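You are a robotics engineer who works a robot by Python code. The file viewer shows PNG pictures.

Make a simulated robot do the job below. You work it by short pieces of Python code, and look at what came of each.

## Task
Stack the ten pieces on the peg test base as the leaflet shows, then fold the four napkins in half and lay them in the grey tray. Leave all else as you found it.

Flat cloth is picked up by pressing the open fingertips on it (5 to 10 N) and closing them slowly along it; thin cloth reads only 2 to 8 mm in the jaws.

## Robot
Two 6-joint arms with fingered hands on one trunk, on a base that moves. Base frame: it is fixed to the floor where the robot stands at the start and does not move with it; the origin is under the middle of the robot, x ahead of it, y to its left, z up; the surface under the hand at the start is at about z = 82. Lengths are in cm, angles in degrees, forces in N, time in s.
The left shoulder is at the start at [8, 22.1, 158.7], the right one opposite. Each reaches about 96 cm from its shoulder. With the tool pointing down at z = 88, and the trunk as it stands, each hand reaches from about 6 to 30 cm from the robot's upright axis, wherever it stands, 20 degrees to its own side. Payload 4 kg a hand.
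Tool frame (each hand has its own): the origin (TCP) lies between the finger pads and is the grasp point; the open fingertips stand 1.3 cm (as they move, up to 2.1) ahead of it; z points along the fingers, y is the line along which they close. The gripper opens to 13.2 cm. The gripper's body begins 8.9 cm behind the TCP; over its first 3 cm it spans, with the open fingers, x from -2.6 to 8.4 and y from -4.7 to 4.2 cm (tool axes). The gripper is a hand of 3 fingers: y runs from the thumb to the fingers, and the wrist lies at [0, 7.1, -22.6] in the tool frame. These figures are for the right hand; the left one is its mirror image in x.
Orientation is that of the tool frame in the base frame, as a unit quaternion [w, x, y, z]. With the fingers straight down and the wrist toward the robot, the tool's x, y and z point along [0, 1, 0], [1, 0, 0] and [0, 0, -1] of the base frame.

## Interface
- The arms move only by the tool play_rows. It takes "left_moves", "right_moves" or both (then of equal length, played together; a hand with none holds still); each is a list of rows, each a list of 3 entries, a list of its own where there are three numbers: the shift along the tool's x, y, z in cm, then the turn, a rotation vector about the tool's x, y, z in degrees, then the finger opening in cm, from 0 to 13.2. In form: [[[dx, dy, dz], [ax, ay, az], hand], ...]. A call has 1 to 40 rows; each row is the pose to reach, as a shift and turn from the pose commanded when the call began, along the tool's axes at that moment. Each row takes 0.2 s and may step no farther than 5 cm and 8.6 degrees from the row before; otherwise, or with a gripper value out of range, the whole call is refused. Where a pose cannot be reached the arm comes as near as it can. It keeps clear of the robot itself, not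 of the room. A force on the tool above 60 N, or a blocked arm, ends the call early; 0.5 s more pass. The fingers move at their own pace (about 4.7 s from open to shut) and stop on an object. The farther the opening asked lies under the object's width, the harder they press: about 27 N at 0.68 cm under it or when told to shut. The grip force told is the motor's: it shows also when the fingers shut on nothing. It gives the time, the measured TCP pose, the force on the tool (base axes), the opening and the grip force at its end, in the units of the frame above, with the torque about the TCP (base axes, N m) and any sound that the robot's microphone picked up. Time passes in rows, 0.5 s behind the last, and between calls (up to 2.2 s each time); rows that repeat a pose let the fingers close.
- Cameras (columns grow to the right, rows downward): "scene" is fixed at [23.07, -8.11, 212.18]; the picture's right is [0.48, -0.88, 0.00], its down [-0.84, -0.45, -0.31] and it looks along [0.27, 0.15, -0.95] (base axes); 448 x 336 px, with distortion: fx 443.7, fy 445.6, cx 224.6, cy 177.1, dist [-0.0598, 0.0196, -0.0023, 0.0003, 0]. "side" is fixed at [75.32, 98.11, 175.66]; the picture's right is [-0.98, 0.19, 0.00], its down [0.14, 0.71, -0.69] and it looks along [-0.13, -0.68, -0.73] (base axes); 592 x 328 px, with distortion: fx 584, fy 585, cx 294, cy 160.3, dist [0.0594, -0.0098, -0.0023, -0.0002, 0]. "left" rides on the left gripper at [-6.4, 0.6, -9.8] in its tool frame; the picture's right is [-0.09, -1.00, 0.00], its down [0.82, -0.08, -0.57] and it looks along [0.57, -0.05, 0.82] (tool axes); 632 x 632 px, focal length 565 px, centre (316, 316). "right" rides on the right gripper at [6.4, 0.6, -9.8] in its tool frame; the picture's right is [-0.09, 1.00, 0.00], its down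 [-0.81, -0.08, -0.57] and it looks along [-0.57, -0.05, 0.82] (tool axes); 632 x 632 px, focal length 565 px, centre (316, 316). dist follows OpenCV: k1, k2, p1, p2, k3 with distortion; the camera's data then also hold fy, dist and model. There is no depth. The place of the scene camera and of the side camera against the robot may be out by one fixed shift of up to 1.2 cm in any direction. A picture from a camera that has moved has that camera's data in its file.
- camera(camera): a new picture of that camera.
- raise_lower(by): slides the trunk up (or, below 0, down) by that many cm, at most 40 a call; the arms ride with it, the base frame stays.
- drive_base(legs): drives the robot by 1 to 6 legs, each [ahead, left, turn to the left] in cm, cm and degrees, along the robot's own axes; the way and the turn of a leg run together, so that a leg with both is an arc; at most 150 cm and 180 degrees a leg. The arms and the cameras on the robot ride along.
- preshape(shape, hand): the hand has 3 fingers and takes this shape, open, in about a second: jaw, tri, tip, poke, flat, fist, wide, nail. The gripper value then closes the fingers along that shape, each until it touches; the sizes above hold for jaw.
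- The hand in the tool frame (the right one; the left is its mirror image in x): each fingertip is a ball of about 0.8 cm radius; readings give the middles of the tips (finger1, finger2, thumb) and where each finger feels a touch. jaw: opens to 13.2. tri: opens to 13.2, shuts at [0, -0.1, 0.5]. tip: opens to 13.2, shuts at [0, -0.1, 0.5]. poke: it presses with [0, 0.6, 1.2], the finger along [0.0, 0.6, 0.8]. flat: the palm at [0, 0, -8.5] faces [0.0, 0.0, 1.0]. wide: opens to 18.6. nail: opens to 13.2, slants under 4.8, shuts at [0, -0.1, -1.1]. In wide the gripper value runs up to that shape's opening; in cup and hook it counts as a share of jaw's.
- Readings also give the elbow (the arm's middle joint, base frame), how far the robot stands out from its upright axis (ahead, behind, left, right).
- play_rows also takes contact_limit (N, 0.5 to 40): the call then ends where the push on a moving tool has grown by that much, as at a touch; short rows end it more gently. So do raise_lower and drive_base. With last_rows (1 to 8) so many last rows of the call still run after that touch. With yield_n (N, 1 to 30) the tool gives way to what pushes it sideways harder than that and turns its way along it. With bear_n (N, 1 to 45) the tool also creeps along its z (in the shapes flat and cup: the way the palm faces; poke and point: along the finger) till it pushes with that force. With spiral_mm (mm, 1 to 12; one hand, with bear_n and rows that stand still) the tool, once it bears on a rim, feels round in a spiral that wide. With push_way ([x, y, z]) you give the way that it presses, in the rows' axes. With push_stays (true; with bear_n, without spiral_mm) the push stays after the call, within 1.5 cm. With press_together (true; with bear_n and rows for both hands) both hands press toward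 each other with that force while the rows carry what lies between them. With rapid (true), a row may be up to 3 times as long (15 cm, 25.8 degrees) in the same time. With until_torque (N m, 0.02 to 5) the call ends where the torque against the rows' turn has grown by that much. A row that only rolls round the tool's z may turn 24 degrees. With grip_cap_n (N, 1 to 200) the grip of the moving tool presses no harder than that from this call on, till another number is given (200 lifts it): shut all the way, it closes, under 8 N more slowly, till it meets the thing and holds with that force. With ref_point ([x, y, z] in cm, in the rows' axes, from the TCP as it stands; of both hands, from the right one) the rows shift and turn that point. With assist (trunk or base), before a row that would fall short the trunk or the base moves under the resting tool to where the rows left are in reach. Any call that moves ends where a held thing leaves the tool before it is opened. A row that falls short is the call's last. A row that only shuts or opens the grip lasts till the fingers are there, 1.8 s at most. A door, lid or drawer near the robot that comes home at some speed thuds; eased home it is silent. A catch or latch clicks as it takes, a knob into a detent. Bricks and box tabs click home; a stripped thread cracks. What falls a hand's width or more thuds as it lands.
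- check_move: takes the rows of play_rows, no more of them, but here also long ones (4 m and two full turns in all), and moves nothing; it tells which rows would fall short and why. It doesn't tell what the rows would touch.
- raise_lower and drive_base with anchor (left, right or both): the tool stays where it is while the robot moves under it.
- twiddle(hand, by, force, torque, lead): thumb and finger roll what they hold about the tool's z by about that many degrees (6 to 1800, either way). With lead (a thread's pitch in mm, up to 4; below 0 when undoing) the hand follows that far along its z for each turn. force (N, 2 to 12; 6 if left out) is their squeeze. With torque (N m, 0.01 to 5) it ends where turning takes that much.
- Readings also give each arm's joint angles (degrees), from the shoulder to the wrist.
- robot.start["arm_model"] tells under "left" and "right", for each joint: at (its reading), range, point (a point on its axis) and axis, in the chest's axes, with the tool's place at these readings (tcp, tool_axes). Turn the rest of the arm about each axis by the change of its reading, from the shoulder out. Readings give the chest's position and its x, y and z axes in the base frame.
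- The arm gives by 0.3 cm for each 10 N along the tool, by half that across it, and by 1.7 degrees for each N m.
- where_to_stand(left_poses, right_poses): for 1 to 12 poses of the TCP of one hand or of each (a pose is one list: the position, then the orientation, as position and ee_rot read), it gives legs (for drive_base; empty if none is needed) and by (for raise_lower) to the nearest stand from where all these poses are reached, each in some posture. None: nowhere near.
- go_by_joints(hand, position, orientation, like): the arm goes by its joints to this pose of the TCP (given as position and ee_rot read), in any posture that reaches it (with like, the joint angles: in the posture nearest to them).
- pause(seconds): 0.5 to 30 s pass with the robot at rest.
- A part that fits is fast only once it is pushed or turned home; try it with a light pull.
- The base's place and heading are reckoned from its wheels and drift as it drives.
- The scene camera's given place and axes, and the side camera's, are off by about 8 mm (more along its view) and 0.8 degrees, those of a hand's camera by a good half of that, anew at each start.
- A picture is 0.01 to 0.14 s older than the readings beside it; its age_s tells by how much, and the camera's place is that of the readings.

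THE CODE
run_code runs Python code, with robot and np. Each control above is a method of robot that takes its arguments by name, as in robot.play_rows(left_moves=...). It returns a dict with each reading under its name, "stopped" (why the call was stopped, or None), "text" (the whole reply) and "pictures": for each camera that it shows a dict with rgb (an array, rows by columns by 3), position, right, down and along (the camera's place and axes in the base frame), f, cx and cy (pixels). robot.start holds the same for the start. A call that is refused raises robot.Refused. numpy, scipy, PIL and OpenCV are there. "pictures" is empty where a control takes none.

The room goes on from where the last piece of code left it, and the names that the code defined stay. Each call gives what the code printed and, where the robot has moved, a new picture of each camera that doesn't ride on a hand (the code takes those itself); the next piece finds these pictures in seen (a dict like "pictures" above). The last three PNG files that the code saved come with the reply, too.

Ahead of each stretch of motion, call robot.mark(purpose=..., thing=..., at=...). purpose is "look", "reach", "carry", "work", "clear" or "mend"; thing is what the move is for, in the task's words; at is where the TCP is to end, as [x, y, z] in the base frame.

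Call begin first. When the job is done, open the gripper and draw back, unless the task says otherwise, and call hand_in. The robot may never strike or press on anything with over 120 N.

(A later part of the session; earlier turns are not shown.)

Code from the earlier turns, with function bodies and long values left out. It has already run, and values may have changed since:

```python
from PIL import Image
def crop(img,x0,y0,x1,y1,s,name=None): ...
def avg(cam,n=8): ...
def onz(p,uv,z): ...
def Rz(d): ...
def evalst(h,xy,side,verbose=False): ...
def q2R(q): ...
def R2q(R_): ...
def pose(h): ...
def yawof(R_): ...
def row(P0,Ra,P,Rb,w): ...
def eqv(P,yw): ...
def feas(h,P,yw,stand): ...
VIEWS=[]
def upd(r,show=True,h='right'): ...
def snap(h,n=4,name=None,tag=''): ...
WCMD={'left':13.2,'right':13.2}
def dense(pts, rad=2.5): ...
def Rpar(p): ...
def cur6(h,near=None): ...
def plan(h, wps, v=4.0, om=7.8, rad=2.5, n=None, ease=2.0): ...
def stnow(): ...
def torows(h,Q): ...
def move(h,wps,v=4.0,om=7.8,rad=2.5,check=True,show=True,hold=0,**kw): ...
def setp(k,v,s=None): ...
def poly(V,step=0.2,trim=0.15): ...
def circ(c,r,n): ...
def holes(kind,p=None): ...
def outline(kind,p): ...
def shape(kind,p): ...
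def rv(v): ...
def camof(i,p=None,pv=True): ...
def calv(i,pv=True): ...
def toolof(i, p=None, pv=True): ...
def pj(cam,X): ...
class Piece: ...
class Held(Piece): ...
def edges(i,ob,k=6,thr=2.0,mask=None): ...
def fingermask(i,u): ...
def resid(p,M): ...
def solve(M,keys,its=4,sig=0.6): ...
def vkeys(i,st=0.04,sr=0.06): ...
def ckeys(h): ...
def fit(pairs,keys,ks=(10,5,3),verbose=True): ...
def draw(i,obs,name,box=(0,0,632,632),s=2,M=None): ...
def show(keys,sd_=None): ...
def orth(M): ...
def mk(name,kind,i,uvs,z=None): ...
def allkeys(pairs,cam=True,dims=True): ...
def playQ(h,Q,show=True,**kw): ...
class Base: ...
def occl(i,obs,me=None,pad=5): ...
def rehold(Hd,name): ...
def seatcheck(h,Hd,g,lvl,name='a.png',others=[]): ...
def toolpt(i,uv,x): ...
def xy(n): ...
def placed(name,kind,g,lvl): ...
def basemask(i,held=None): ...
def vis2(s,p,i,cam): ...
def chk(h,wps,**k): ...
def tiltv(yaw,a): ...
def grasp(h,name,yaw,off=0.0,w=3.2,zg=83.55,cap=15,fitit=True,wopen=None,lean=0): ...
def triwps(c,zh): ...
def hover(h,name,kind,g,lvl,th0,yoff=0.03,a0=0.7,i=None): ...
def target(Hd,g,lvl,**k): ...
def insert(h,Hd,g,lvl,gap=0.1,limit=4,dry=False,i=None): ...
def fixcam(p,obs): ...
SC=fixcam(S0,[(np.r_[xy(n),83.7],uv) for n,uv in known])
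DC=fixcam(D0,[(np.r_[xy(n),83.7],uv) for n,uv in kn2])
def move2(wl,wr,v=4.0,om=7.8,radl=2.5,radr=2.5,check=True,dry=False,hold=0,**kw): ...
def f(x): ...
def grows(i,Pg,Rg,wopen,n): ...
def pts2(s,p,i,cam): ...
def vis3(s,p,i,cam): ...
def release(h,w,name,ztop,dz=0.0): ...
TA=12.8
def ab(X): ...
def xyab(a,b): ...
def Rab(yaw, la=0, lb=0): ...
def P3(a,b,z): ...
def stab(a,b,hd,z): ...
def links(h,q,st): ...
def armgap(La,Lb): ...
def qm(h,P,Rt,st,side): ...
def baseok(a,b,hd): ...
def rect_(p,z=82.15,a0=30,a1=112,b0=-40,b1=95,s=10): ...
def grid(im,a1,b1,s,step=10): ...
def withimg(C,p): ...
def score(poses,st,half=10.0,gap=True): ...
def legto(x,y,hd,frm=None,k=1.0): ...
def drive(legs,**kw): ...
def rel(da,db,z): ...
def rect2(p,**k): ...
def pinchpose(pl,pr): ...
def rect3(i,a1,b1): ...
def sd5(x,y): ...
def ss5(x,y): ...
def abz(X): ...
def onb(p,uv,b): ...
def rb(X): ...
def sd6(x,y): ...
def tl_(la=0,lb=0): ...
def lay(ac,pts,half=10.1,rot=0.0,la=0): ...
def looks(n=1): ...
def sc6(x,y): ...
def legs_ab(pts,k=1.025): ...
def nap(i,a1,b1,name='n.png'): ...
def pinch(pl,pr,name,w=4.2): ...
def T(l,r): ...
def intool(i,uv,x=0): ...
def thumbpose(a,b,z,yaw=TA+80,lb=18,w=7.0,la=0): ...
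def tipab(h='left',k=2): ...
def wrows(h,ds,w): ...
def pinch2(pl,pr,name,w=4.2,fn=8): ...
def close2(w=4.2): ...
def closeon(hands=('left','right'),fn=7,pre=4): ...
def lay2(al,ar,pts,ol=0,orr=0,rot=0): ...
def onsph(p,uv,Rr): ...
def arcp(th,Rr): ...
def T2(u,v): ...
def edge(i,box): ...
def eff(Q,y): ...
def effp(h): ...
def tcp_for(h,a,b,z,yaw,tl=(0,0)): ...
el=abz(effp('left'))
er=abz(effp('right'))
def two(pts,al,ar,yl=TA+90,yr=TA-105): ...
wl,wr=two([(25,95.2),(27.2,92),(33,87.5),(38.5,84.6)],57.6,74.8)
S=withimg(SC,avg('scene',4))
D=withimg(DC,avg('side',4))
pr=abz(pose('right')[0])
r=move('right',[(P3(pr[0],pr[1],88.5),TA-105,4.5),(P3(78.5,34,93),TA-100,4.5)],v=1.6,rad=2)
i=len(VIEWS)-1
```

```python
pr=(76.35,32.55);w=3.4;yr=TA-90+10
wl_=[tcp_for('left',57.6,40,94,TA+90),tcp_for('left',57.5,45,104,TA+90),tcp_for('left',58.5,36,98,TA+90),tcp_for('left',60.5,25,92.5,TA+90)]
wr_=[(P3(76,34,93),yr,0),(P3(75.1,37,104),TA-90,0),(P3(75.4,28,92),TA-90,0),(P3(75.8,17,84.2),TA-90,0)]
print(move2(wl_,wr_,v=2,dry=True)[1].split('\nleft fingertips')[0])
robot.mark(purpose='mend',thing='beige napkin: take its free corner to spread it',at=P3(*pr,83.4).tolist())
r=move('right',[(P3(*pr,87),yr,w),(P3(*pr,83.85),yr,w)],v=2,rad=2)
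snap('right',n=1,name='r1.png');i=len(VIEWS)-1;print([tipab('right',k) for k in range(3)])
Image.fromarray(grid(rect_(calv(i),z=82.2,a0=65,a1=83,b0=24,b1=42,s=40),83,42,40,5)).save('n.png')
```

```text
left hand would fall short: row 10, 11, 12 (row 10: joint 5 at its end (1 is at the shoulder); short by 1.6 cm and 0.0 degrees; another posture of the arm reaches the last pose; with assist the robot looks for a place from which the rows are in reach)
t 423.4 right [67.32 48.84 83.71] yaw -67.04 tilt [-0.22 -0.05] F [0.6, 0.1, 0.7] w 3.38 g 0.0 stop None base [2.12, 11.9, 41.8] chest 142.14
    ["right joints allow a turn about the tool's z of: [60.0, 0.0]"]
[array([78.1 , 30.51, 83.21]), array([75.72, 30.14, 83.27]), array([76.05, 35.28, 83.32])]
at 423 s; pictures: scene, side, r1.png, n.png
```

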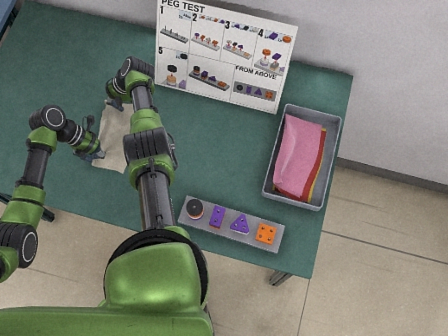

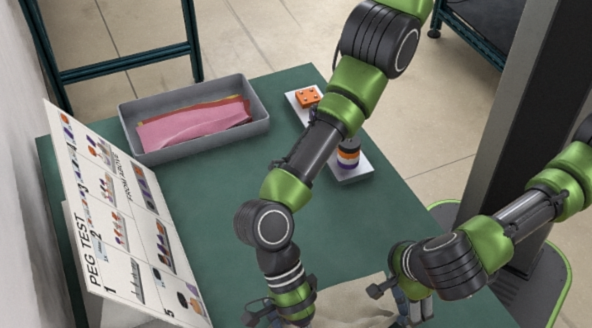

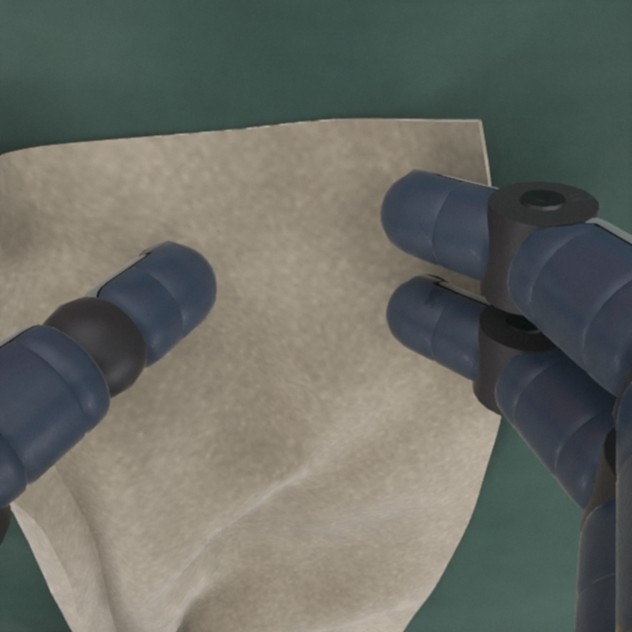

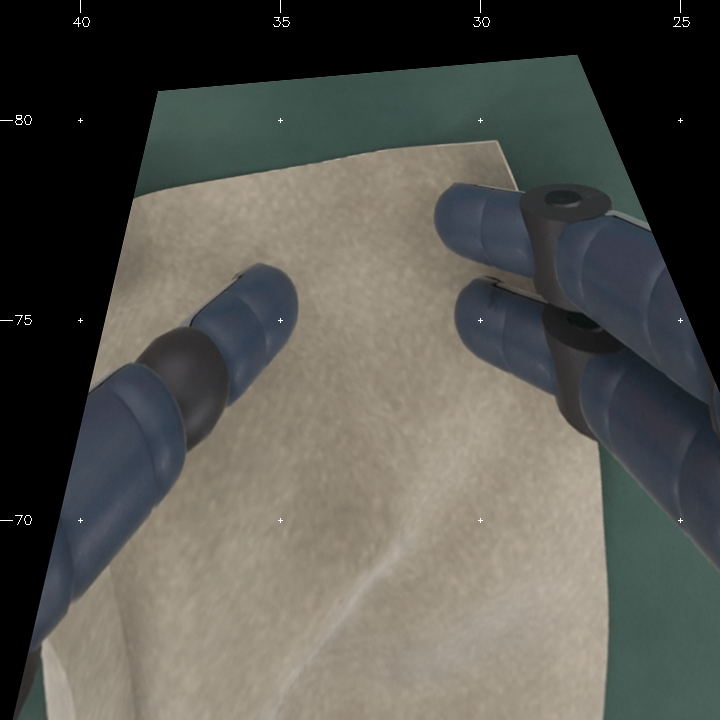

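```python
rows=[[[0,0,0],[0,0,0],w]]*4+[[[0,0,0],[0,0,0],0]]*5
r=robot.play_rows(right_moves=rows,bear_n=6.5,grip_cap_n=22);upd(r,True,'left');upd(r,True,'right');WCMD['right']=0
print(r['right_fingertips'],abz(effp('left')),abz(effp('right')),np.linalg.norm(effp('left')-effp('right')))
snap('right',n=2,name='r1.png')
for bl,br,yl in [(42,37,TA+95),(41,37,TA+100),(43,37,TA+105)]:
    da=np.sqrt(19.3**2-(bl-br)**2)
    wl_=[tcp_for('left',57.6,39,94,TA+92),tcp_for('left',57.0,bl,103.5,yl),tcp_for('left',58.3,34.5,98,TA+92),tcp_for('left',60.5,25,92.5,TA+90)]
    wr_=[tcp_for('right',76,33,93,yr),tcp_for('right',57+da,br,103.5,TA-90),tcp_for('right',75.4,28,92,TA-90),tcp_for('right',75.8,17,84,TA-90)]
    print(bl,br,move2(wl_,wr_,v=2,dry=True)[1].split('\nleft fingertips')[0])
```

```text
t 424.1 left [47.96 49.09 84.83] yaw 103.10 tilt [-0.04  0.34] F [0.9, -1.7, -0.5] w 0.32 g 17.3 stop None base [2.12, 11.9, 41.8] chest 142.14
    ['left_mean force: [0.77, -1.59, -0.69]', 'right_mean force: [0.76, 0.42, 0.65]', 'right hand out of reach, approached as far as the arm can: row 2 (row 2: the arm is stretched; short by 0.0 cm and 0.0 degrees)', "right joints allow a turn about the tool's z of: [0.0, 0.0]"]
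t 424.1 right [67.35 48.8  83.46] yaw -67.16 tilt [-0.14  0.09] F [1.5, 0.7, 0.9] w 3.38 g 0.1 stop None base [2.12, 11.9, 41.8] chest 142.14
    ['left_mean force: [0.77, -1.59, -0.69]', 'right_mean force: [0.76, 0.42, 0.65]', 'right hand out of reach, approached as far as the arm can: row 2 (row 2: the arm is stretched; short by 0.0 cm and 0.0 degrees)', "right joints allow a turn about the tool's z of: [0.0, 0.0]"]
[[1.22, 2.46, 0.49], [-1.19, 2.4, 0.44], [0.04, -2.6, 0.39]] [57.6 38.4 84.7] [76.5 32.8 83. ] 19.741756622276007
42 37 every row is in reach
41 37 every row is in reach
43 37 every row is in reach
at 424 s; pictures: scene, side, r1.png
```

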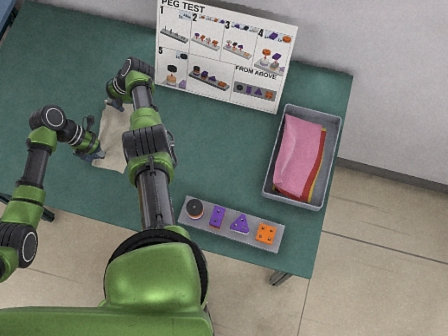

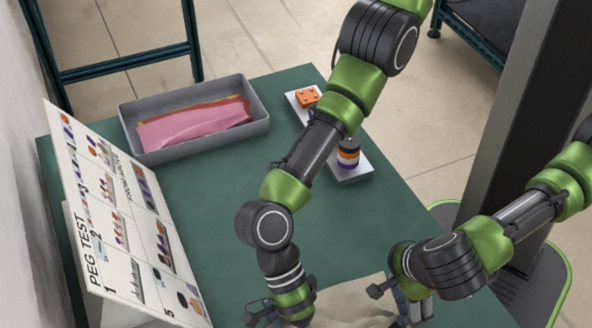

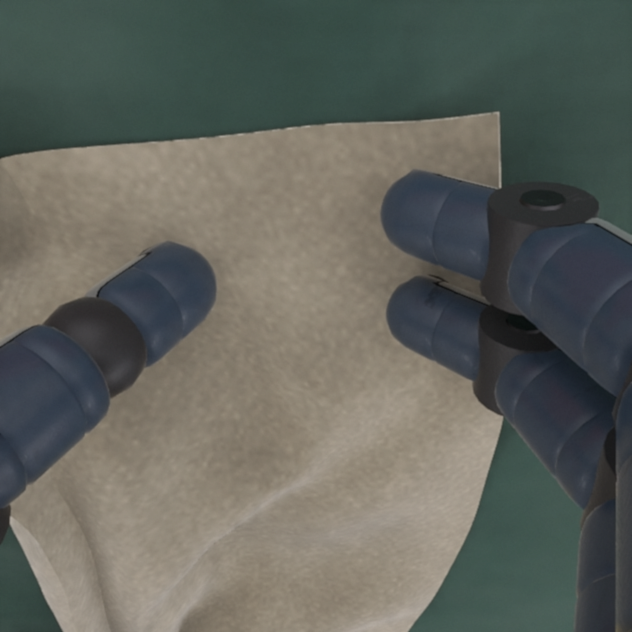

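```python
WCMD['right']=w;yr=TA-93
r=move('right',[(P3(76.4,32.7,84.0),TA-84,w),(P3(76.3,32.7,83.8),yr,w)],v=0.6,om=6,rad=0.1)
rows=[[[0,0,0],[0,0,0],w]]*5+[[[0,0,0],[0,0,0],0]]*5
r=robot.play_rows(right_moves=rows,bear_n=6.5,grip_cap_n=22);upd(r,True,'left');upd(r,True,'right');WCMD['right']=0
print(r['right_fingertips'],abz(effp('left')),abz(effp('right')),np.linalg.norm(effp('left')-effp('right')))
snap('right',n=2,name='r1.png')
```

```text
t 425.6 right [67.01 48.75 83.82] yaw -80.24 tilt [-0.02  0.23] F [0.2, 0.1, 0.5] w 3.38 g 0.0 stop None base [2.13, 11.9, 41.8] chest 142.14
    ["right joints allow a turn about the tool's z of: [40.0, -10.0]"]
t 430.0 left [47.94 49.07 84.87] yaw 103.10 tilt [-0.04  0.34] F [-0.2, -0.4, -0.9] w 0.32 g 18.1 stop None base [2.13, 11.9, 41.8] chest 142.15
    ['left_mean force: [0.24, -0.51, -0.7]', 'right_mean force: [-0.47, -1.26, 5.72]', "right joints allow a turn about the tool's z of: [40.0, -10.0]"]
t 430.0 right [67.14 48.71 83.35] yaw -80.24 tilt [0.11 0.01] F [0.8, -1.6, 5.6] w 0.29 g 22.1 stop None base [2.13, 11.9, 41.8] chest 142.15
    ['left_mean force: [0.24, -0.51, -0.7]', 'right_mean force: [-0.47, -1.26, 5.72]', "right joints allow a turn about the tool's z of: [40.0, -10.0]"]
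[[1.2, 1.21, 0.4], [-1.14, 1.32, 0.28], [-0.07, 0.23, 0.12]] [57.6 38.3 84.7] [76.2 31.9 83.1] 19.743483521615623
at 430 s; pictures: scene, side, r1.png
```

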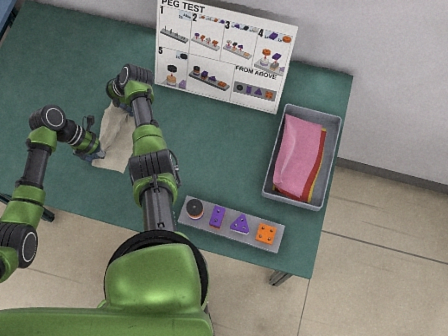

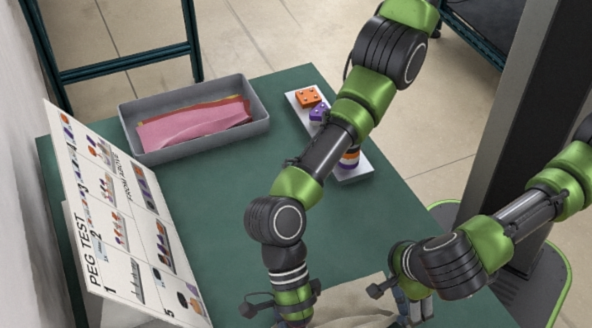

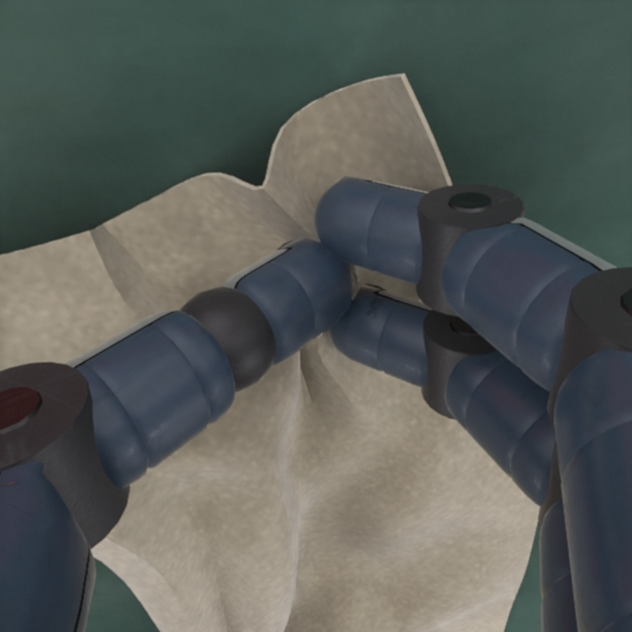

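```python
robot.mark(purpose='mend',thing='beige napkin: hang it out and trail it flat',at=P3(75.8,17.8,84.2).tolist())
wl=[tcp_for('left',57.7,38.6,94,TA+92),tcp_for('left',57.2,42,103.8,TA+96)]
wr=[tcp_for('right',75.9,32.6,93.3,TA-93),tcp_for('right',75.6,36.5,103.8,TA-90)]
n,t=move2(wl,wr,v=1.4,dry=True);print(n,t.split('\n')[0])
print(np.round(np.linalg.norm(eff(plan('left',wl,1.4,7.8,2.5,n=n),1.1)-eff(plan('right',wr,1.4,7.8,2.5,n=n),0.75),axis=1),1))
r=move2(wl,wr,v=1.4)
print(r['left_fingertips'],r['right_fingertips'])
snap('left',n=1,name='l1.png');snap('right',n=1,name='r1.png');print(len(VIEWS)-1)
S=withimg(SC,avg('scene',4));D=withimg(DC,avg('side',4))
Image.fromarray(np.hstack([np.array(crop(S['rgb'],40,30,180,170,6)),np.array(crop(D['rgb'],220,188,400,328,6))])).save('s.png')
```

```text
18 every row is in reach
[19.7 19.7 19.6 19.5 19.5 19.4 19.3 19.3 19.2 19.2 19.2 19.3 19.3 19.3 19.3 19.3 19.2 19.2]
t 434.2 left [ 46.97  52.65 103.82] yaw 108.64 tilt [ 0.15 -0.21] F [0.6, -0.8, -1.1] w 0.32 g 18.1 stop None base [2.13, 11.9, 41.8] chest 142.14
    ["left joints allow a turn about the tool's z of: [0.0, -80.0]", "right joints allow a turn about the tool's z of: [40.0, -60.0]"]
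t 434.2 right [ 65.43  53.06 103.78] yaw -77.14 tilt [-0.46 -0.05] F [0.4, -0.3, 0.3] w 0.22 g 21.7 stop None base [2.13, 11.9, 41.8] chest 142.14
    ["left joints allow a turn about the tool's z of: [0.0, -80.0]", "right joints allow a turn about the tool's z of: [40.0, -60.0]"]
[[-1.2, 1.65, 0.43], [1.14, 1.57, 0.41], [0.03, 0.61, -0.06]] [[1.22, 1.06, 0.34], [-1.14, 1.32, 0.28], [-0.07, 0.23, 0.12]]
162
at 435 s; pictures: scene, side, l1.png, r1.png, s.png
```

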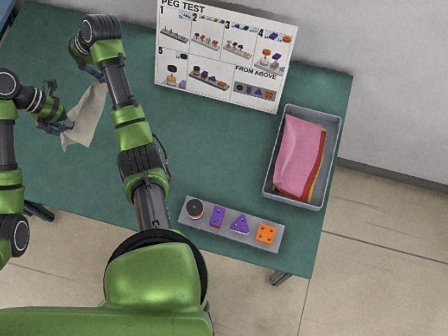

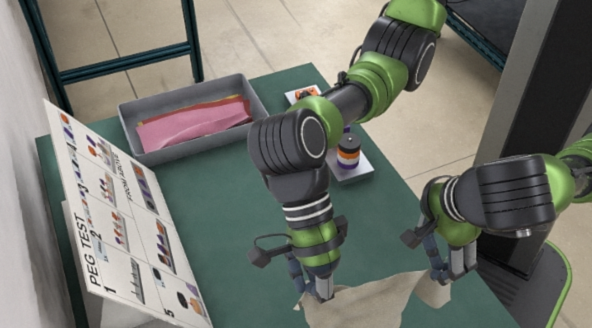

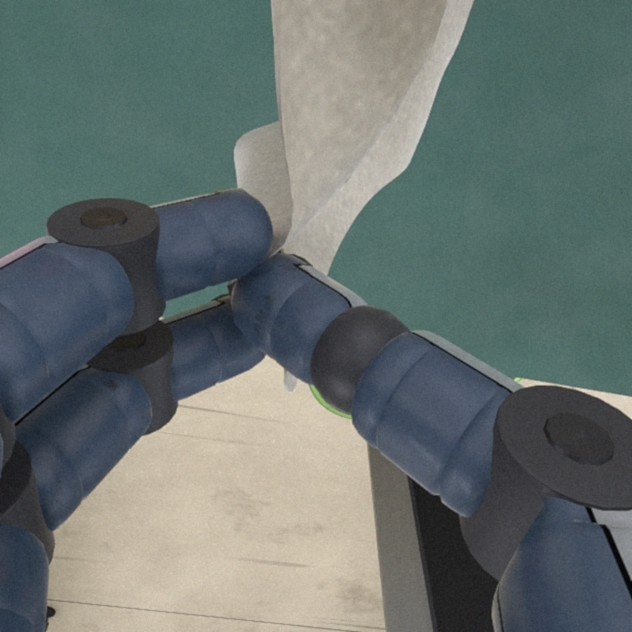

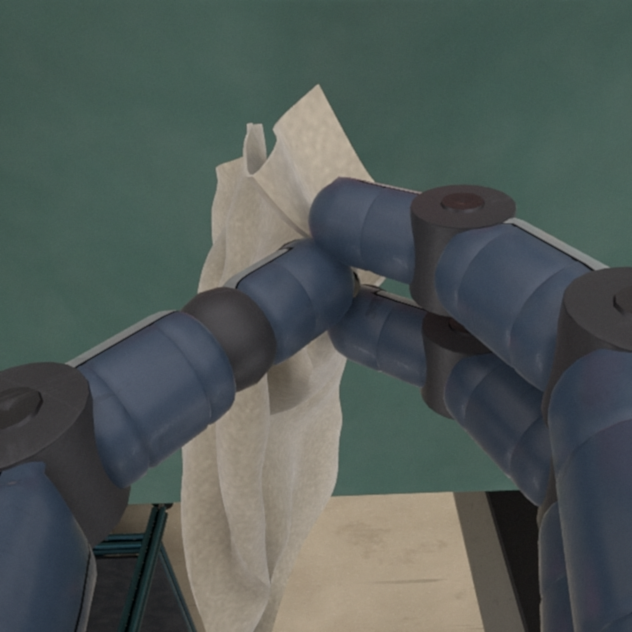

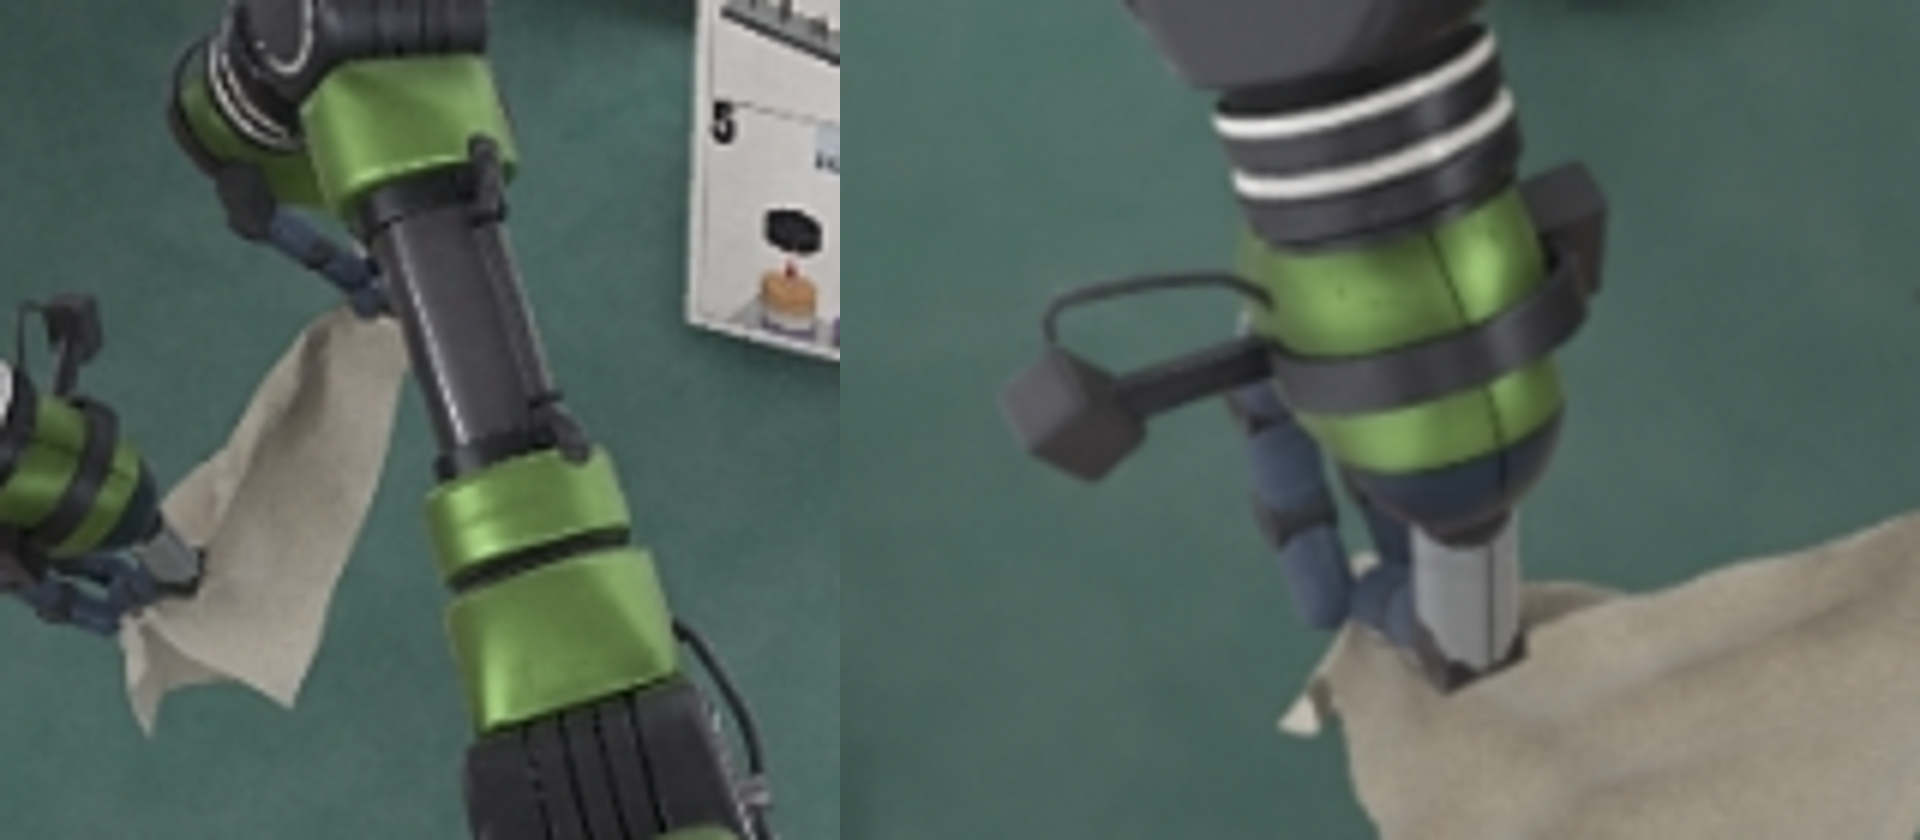

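```python
R_=calv(162);Pp=effp('right')
for Rr in (12,15,18,20.4): print(Rr,onsph(R_,(217,167),Rr)[1],onsph(R_,(252,124),Rr)[1])
crop(VIEWS[162]['rgb'],160,70,400,632,2,'c.png')
im=np.array(crop(VIEWS[162]['rgb'],185,100,325,300,6)).astype(float);Image.fromarray(np.clip((im-90)*2.5,0,255).astype(np.uint8)).save('c2.png')
```

```text
12 [73.9 40.8 92.5] [75.2 39.4 91.9]
15 [72.9 41.4 89.6] [74.4 39.8 89. ]
18 [71.9 42.1 86.8] [73.5 40.2 86.1]
20.4 [71.1 42.5 84.6] [72.8 40.5 83.7]
at 435 s; pictures: c.png, c2.png
```

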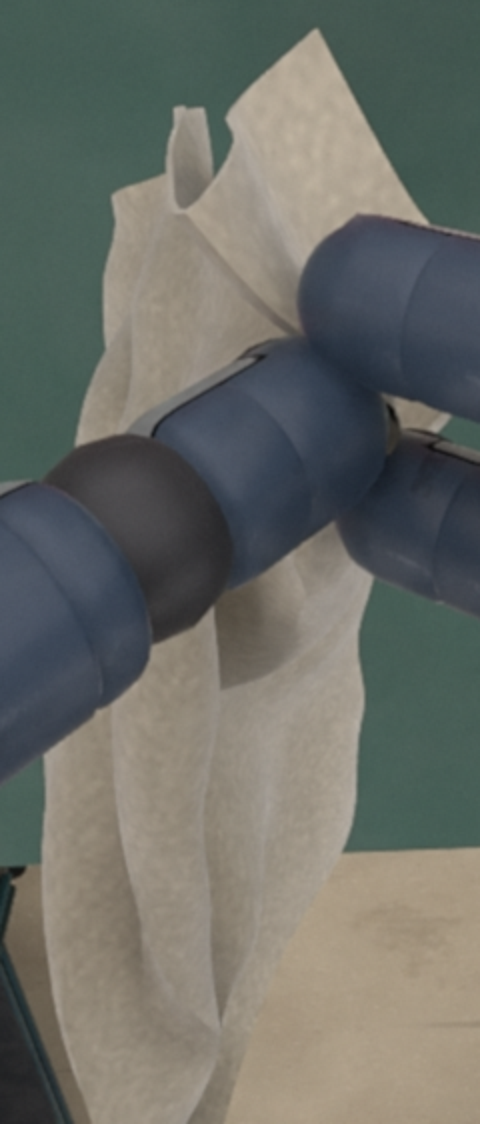

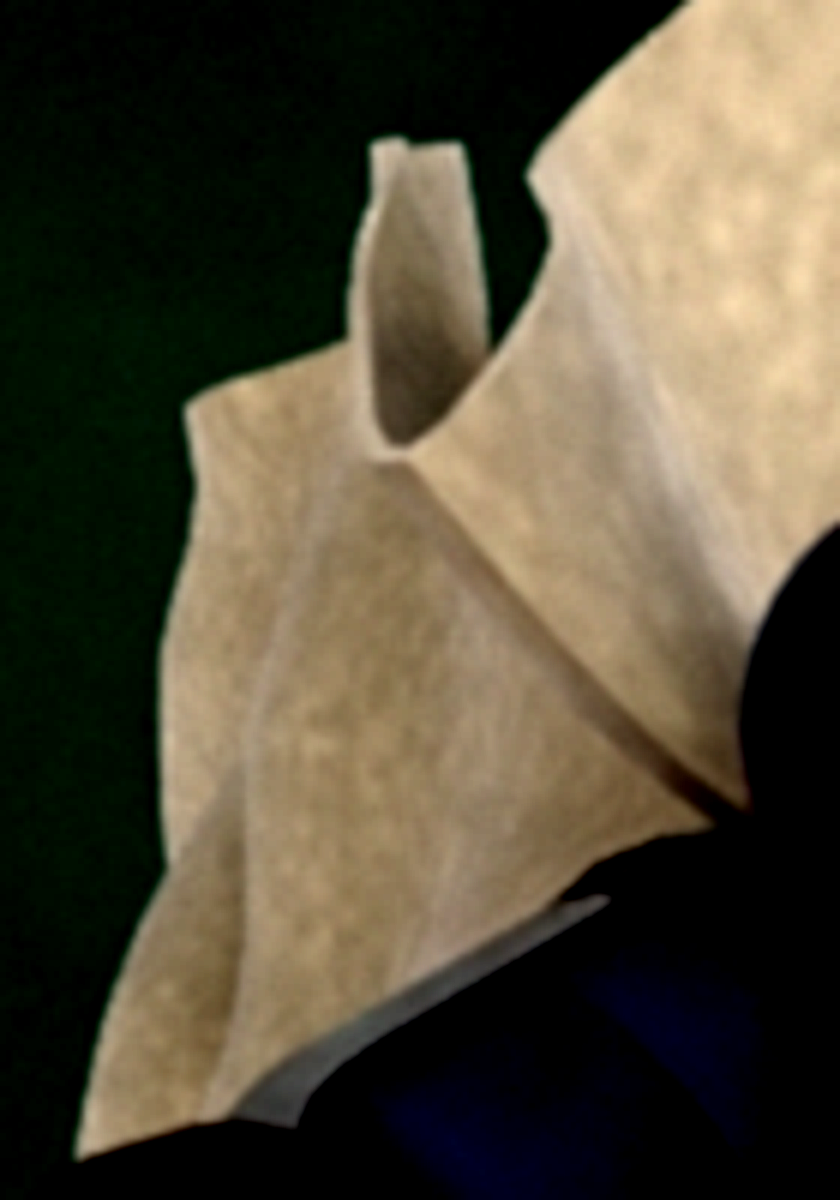

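```python
wl=[tcp_for('left',57.3,40.8,101,TA+95),tcp_for('left',58.4,34.5,96.5,TA+92),tcp_for('left',60.0,29,93,TA+90),tcp_for('left',60.3,26,91.8,TA+90)]
wr=[tcp_for('right',75.6,35,100.5,TA-90),tcp_for('right',75.6,28,92.5,TA-90),tcp_for('right',75.7,21.5,86,TA-90),tcp_for('right',75.8,18,84,TA-90)]
n,t=move2(wl,wr,v=1.4,dry=True);print(n,t.split('\n')[0])
ds=np.linalg.norm(eff(plan('left',wl,1.4,7.8,2.5,n=n),1.1)-eff(plan('right',wr,1.4,7.8,2.5,n=n),0.75),axis=1);print(np.round(ds,1));assert ds.max()<19.75
r=move2(wl,wr,v=1.4)
print(r['left_fingertips'],r['right_fingertips'])
snap('left',n=1,name='l1.png');snap('right',n=1,name='r1.png');print(len(VIEWS)-1)
S=withimg(SC,avg('scene',4));D=withimg(DC,avg('side',4))
Image.fromarray(np.hstack([np.array(crop(S['rgb'],70,60,210,200,6)),np.array(crop(D['rgb'],220,188,400,328,6))])).save('s.png')
```

```text
22 every row is in reach
[19.1 19.2 19.4 19.6 19.7 19.8 19.7 19.5 19.3 19.1 18.8 18.6 18.3 18.  17.8 17.7 17.7 17.9 18.3 18.7 19.  19.1]
Traceback (most recent call last):
  File "code157", line 4, in <module>
    ds=np.linalg.norm(eff(plan('left',wl,1.4,7.8,2.5,n=n),1.1)-eff(plan('right',wr,1.4,7.8,2.5,n=n),0.75),axis=1);print(np.round(ds,1));assert ds.max()<19.75
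                                                                                                                                               ^^^^^^^^^^^^^^
AssertionError
at 435 s; pictures: scene, side
```

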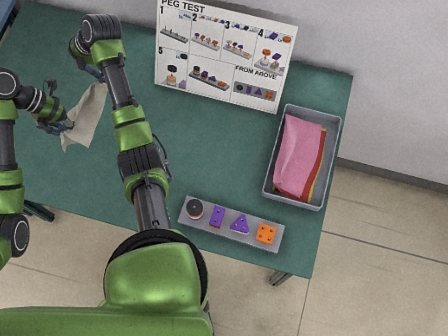

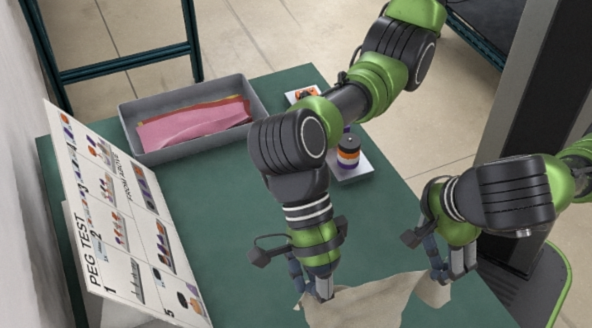

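```python
wl=[tcp_for('left',57.7,40.6,101,TA+95),tcp_for('left',58.3,34.5,96.5,TA+92),tcp_for('left',59.3,29,93,TA+90),tcp_for('left',60.2,26,91.8,TA+90)]
n,t=move2(wl,wr,v=1.4,dry=True);print(n,t.split('\n')[0])
ds=np.linalg.norm(eff(plan('left',wl,1.4,7.8,2.5,n=n),1.1)-eff(plan('right',wr,1.4,7.8,2.5,n=n),0.75),axis=1);print(np.round(ds,1));assert ds.max()<19.65
r=move2(wl,wr,v=1.4)
print(r['left_fingertips'],r['right_fingertips'])
snap('left',n=1,name='l1.png');snap('right',n=1,name='r1.png');print(len(VIEWS)-1)
S=withimg(SC,avg('scene',4));D=withimg(DC,avg('side',4))
Image.fromarray(np.hstack([np.array(crop(S['rgb'],70,60,210,200,6)),np.array(crop(D['rgb'],220,188,400,328,6))])).save('s.png')
```

```text
22 every row is in reach
[19.  19.1 19.2 19.4 19.5 19.5 19.4 19.3 19.2 19.  18.9 18.7 18.6 18.4 18.2 18.1 18.1 18.2 18.5 18.8 19.1 19.2]
t 441.0 left [53.02 37.68 92.11] yaw 102.86 tilt [0.1  0.13] F [0.5, -0.2, -0.1] w 0.32 g 17.8 stop None base [2.13, 11.9, 41.8] chest 142.15
    ["left joints allow a turn about the tool's z of: [50.0, -70.0]", "right joints allow a turn about the tool's z of: [60.0, -60.0]"]
t 441.0 right [69.88 35.03 84.21] yaw -77.03 tilt [0.21 0.14] F [0.7, 0.6, 0.3] w 0.22 g 21.8 stop None base [2.13, 11.9, 41.8] chest 142.15
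    ["left joints allow a turn about the tool's z of: [50.0, -70.0]", "right joints allow a turn about the tool's z of: [60.0, -60.0]"]
[[-1.2, 1.65, 0.43], [1.14, 1.57, 0.41], [0.03, 0.61, -0.06]] [[1.22, 1.06, 0.34], [-1.21, 1.18, 0.33], [-0.07, 0.23, 0.12]]
164
at 441 s; pictures: scene, side, l1.png, r1.png, s.png
```

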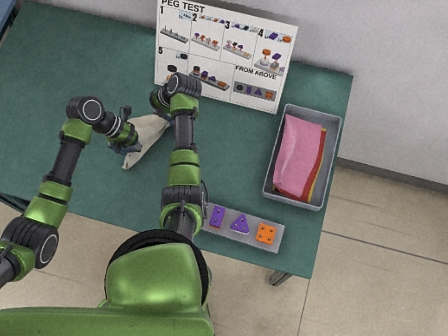

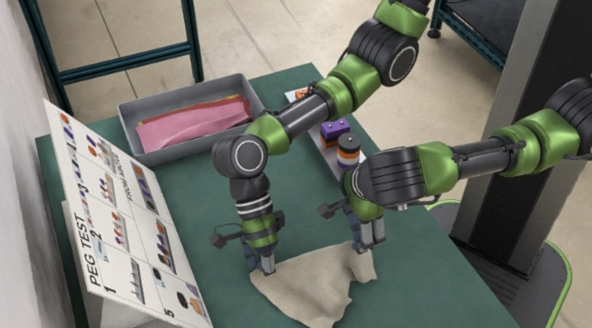

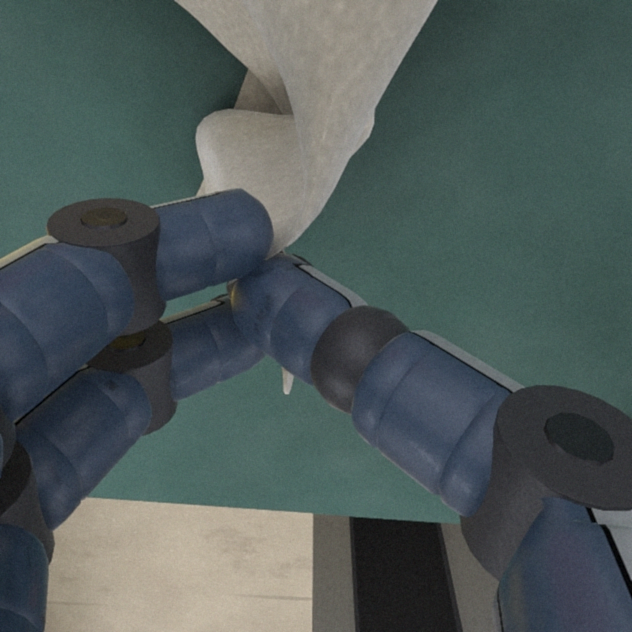

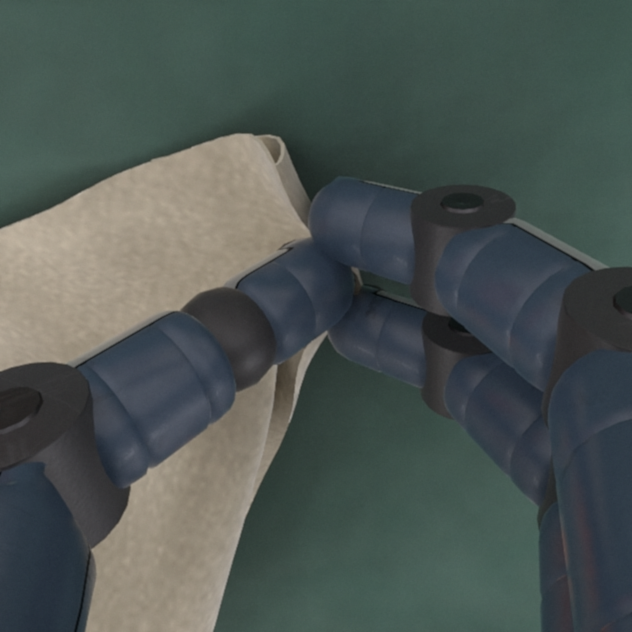

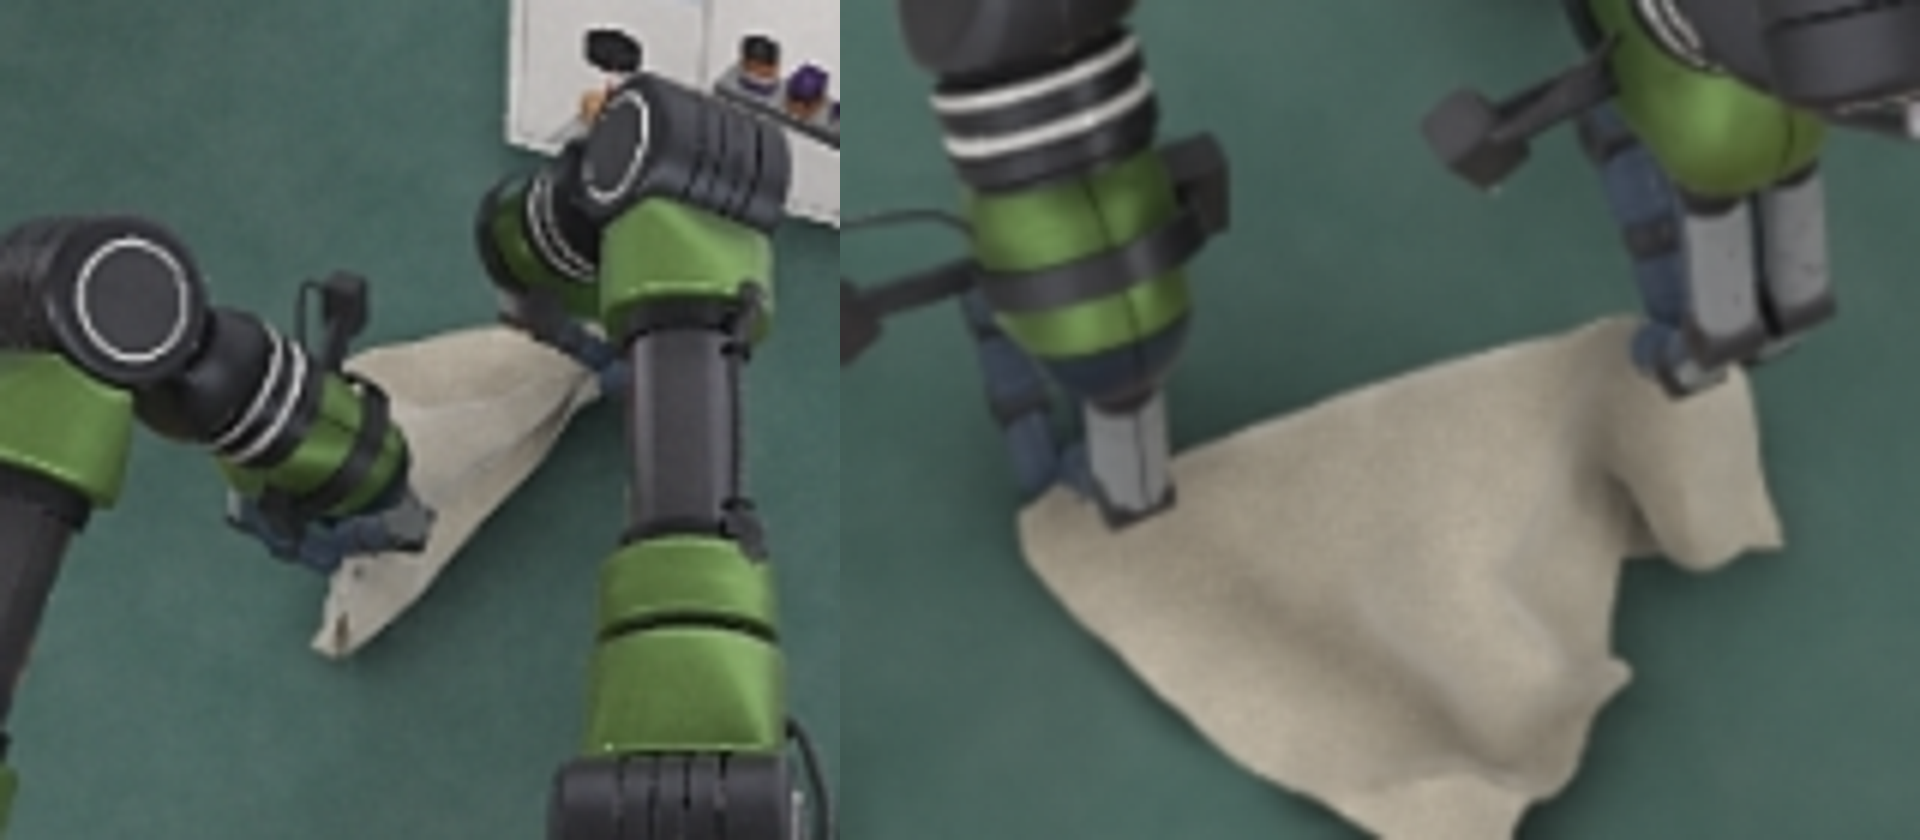

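```python
wr=[tcp_for('right',76.3,17.6,88.3,TA-90)]
r=move('right',wr,v=1.2);print(np.linalg.norm(effp('left')-effp('right')))
snap('right',n=1,name='r0.png')
r=move('right',[tcp_for('right',76.0,19.0,86,TA-90),tcp_for('right',75.8,20.0,84,TA-90)],v=1.0,rad=1)
snap('right',n=1,name='r1.png')
D=withimg(DC,avg('side',4));crop(D['rgb'],220,188,400,328,6,'s.png')
```

```text
t 442.5 right [70.4  34.76 88.51] yaw -77.03 tilt [0.21 0.14] F [1.0, 0.1, 0.3] w 0.22 g 21.9 stop None base [2.12, 11.9, 41.8] chest 142.15
    ["right joints allow a turn about the tool's z of: [60.0, -100.0]"]
18.724864439336706
t 444.2 right [69.42 36.96 84.29] yaw -77.48 tilt [-0.34 -0.04] F [0.8, 0.5, 0.5] w 0.22 g 22.1 stop None base [2.13, 11.9, 41.8] chest 142.15
    ["right joints allow a turn about the tool's z of: [60.0, -50.0]"]
at 444 s; pictures: scene, side, r0.png, r1.png, s.png
```

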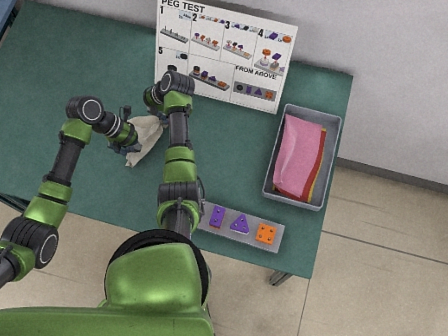

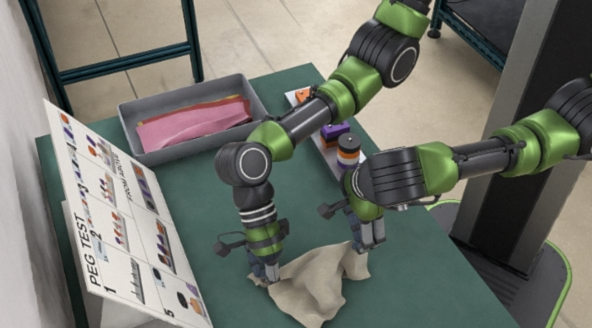

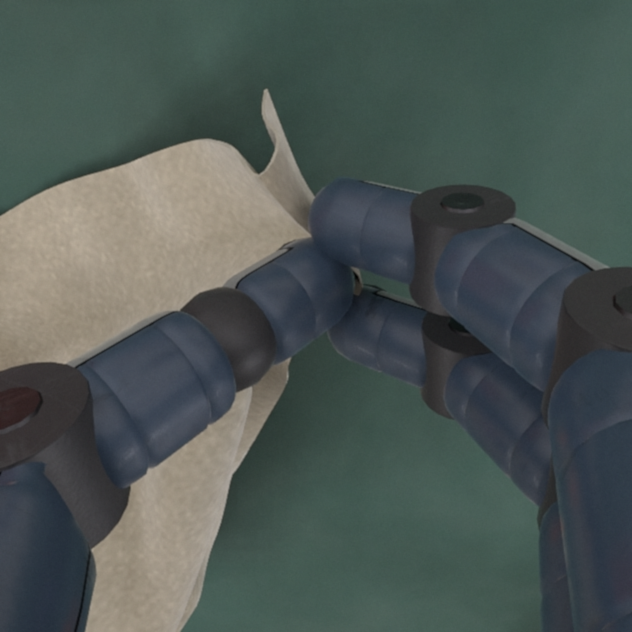

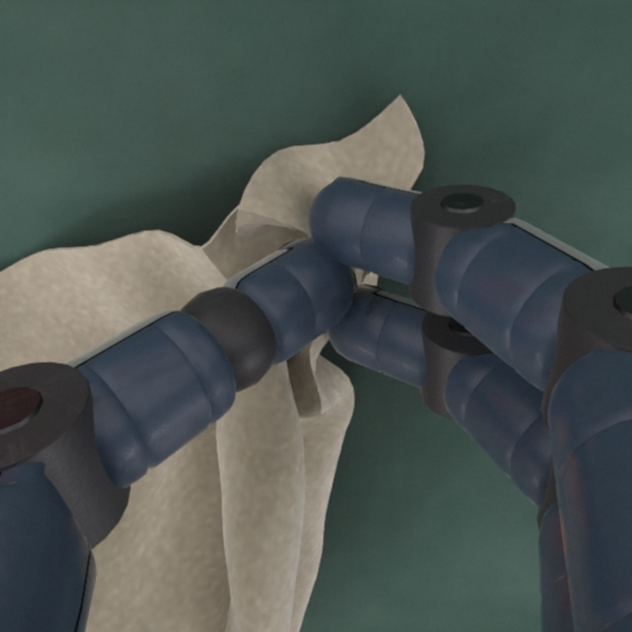

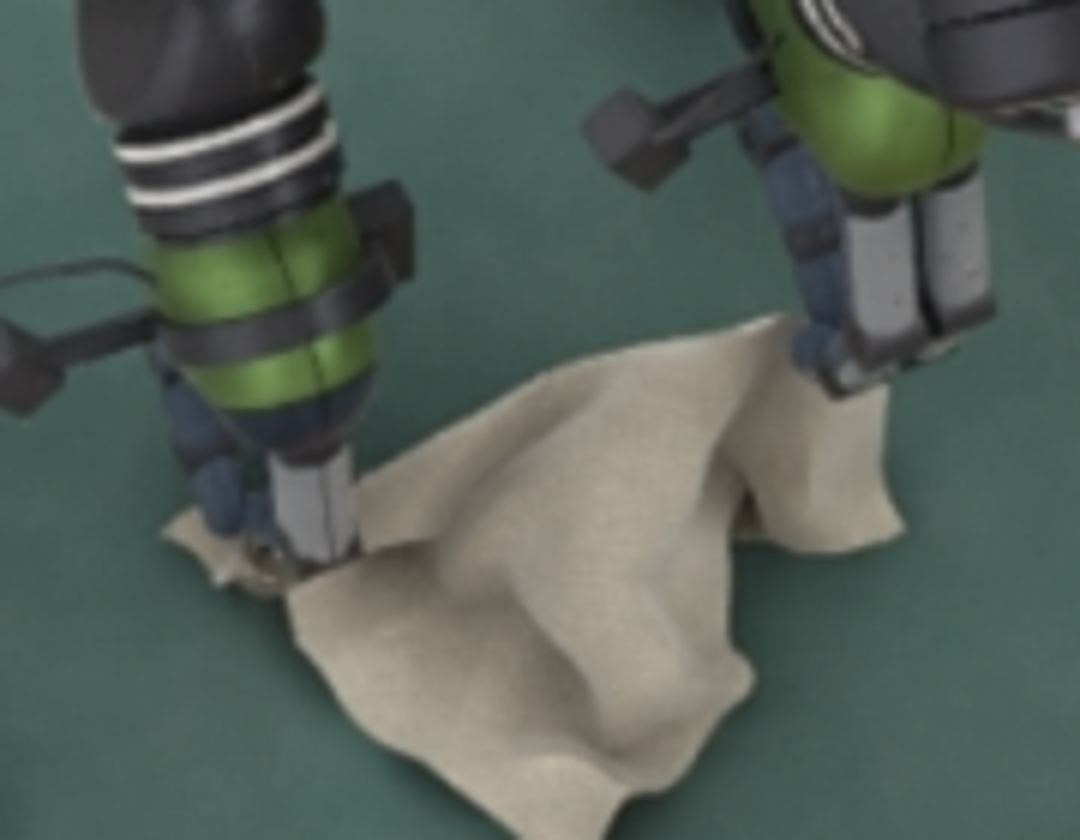

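```python
r=robot.play_rows(right_moves=[[[0,0,0],[0,0,0],3.0]]*1);upd(r,True,'right');WCMD['right']=3.0
pr=abz(pose('right')[0])
r=move('right',[(P3(pr[0],pr[1],88),TA-90,4.4),(P3(77.5,26,93),TA-90,4.6)],v=1.6,rad=2)
snap('right',n=3,name='r1.png');i=len(VIEWS)-1;print(i)
Image.fromarray(grid(rect_(calv(i),z=82.2,a0=52,a1=86,b0=10,b1=44,s=26),86,44,26,5)).save('n.png')
D=withimg(DC,avg('side',4));crop(D['rgb'],220,188,400,328,6,'s.png')
```

```text
t 445.1 right [69.41 36.95 84.28] yaw -77.48 tilt [-0.34 -0.04] F [0.4, 0.3, 0.7] w 3.13 g 0.1 stop None base [2.12, 11.9, 41.8] chest 142.15
    ['left_mean force: [0.52, -0.24, -0.08]', 'right_mean force: [0.6, 0.44, 0.7]', "right joints allow a turn about the tool's z of: [60.0, -50.0]"]
t 447.3 right [69.75 42.53 92.93] yaw -77.14 tilt [ 0.15 -0.33] F [1.0, 0.4, -0.2] w 4.39 g 0.0 stop None base [2.12, 11.9, 41.8] chest 142.15
    ["right joints allow a turn about the tool's z of: [50.0, -60.0]"]
167
at 447 s; pictures: scene, side, r1.png, n.png, s.png
```

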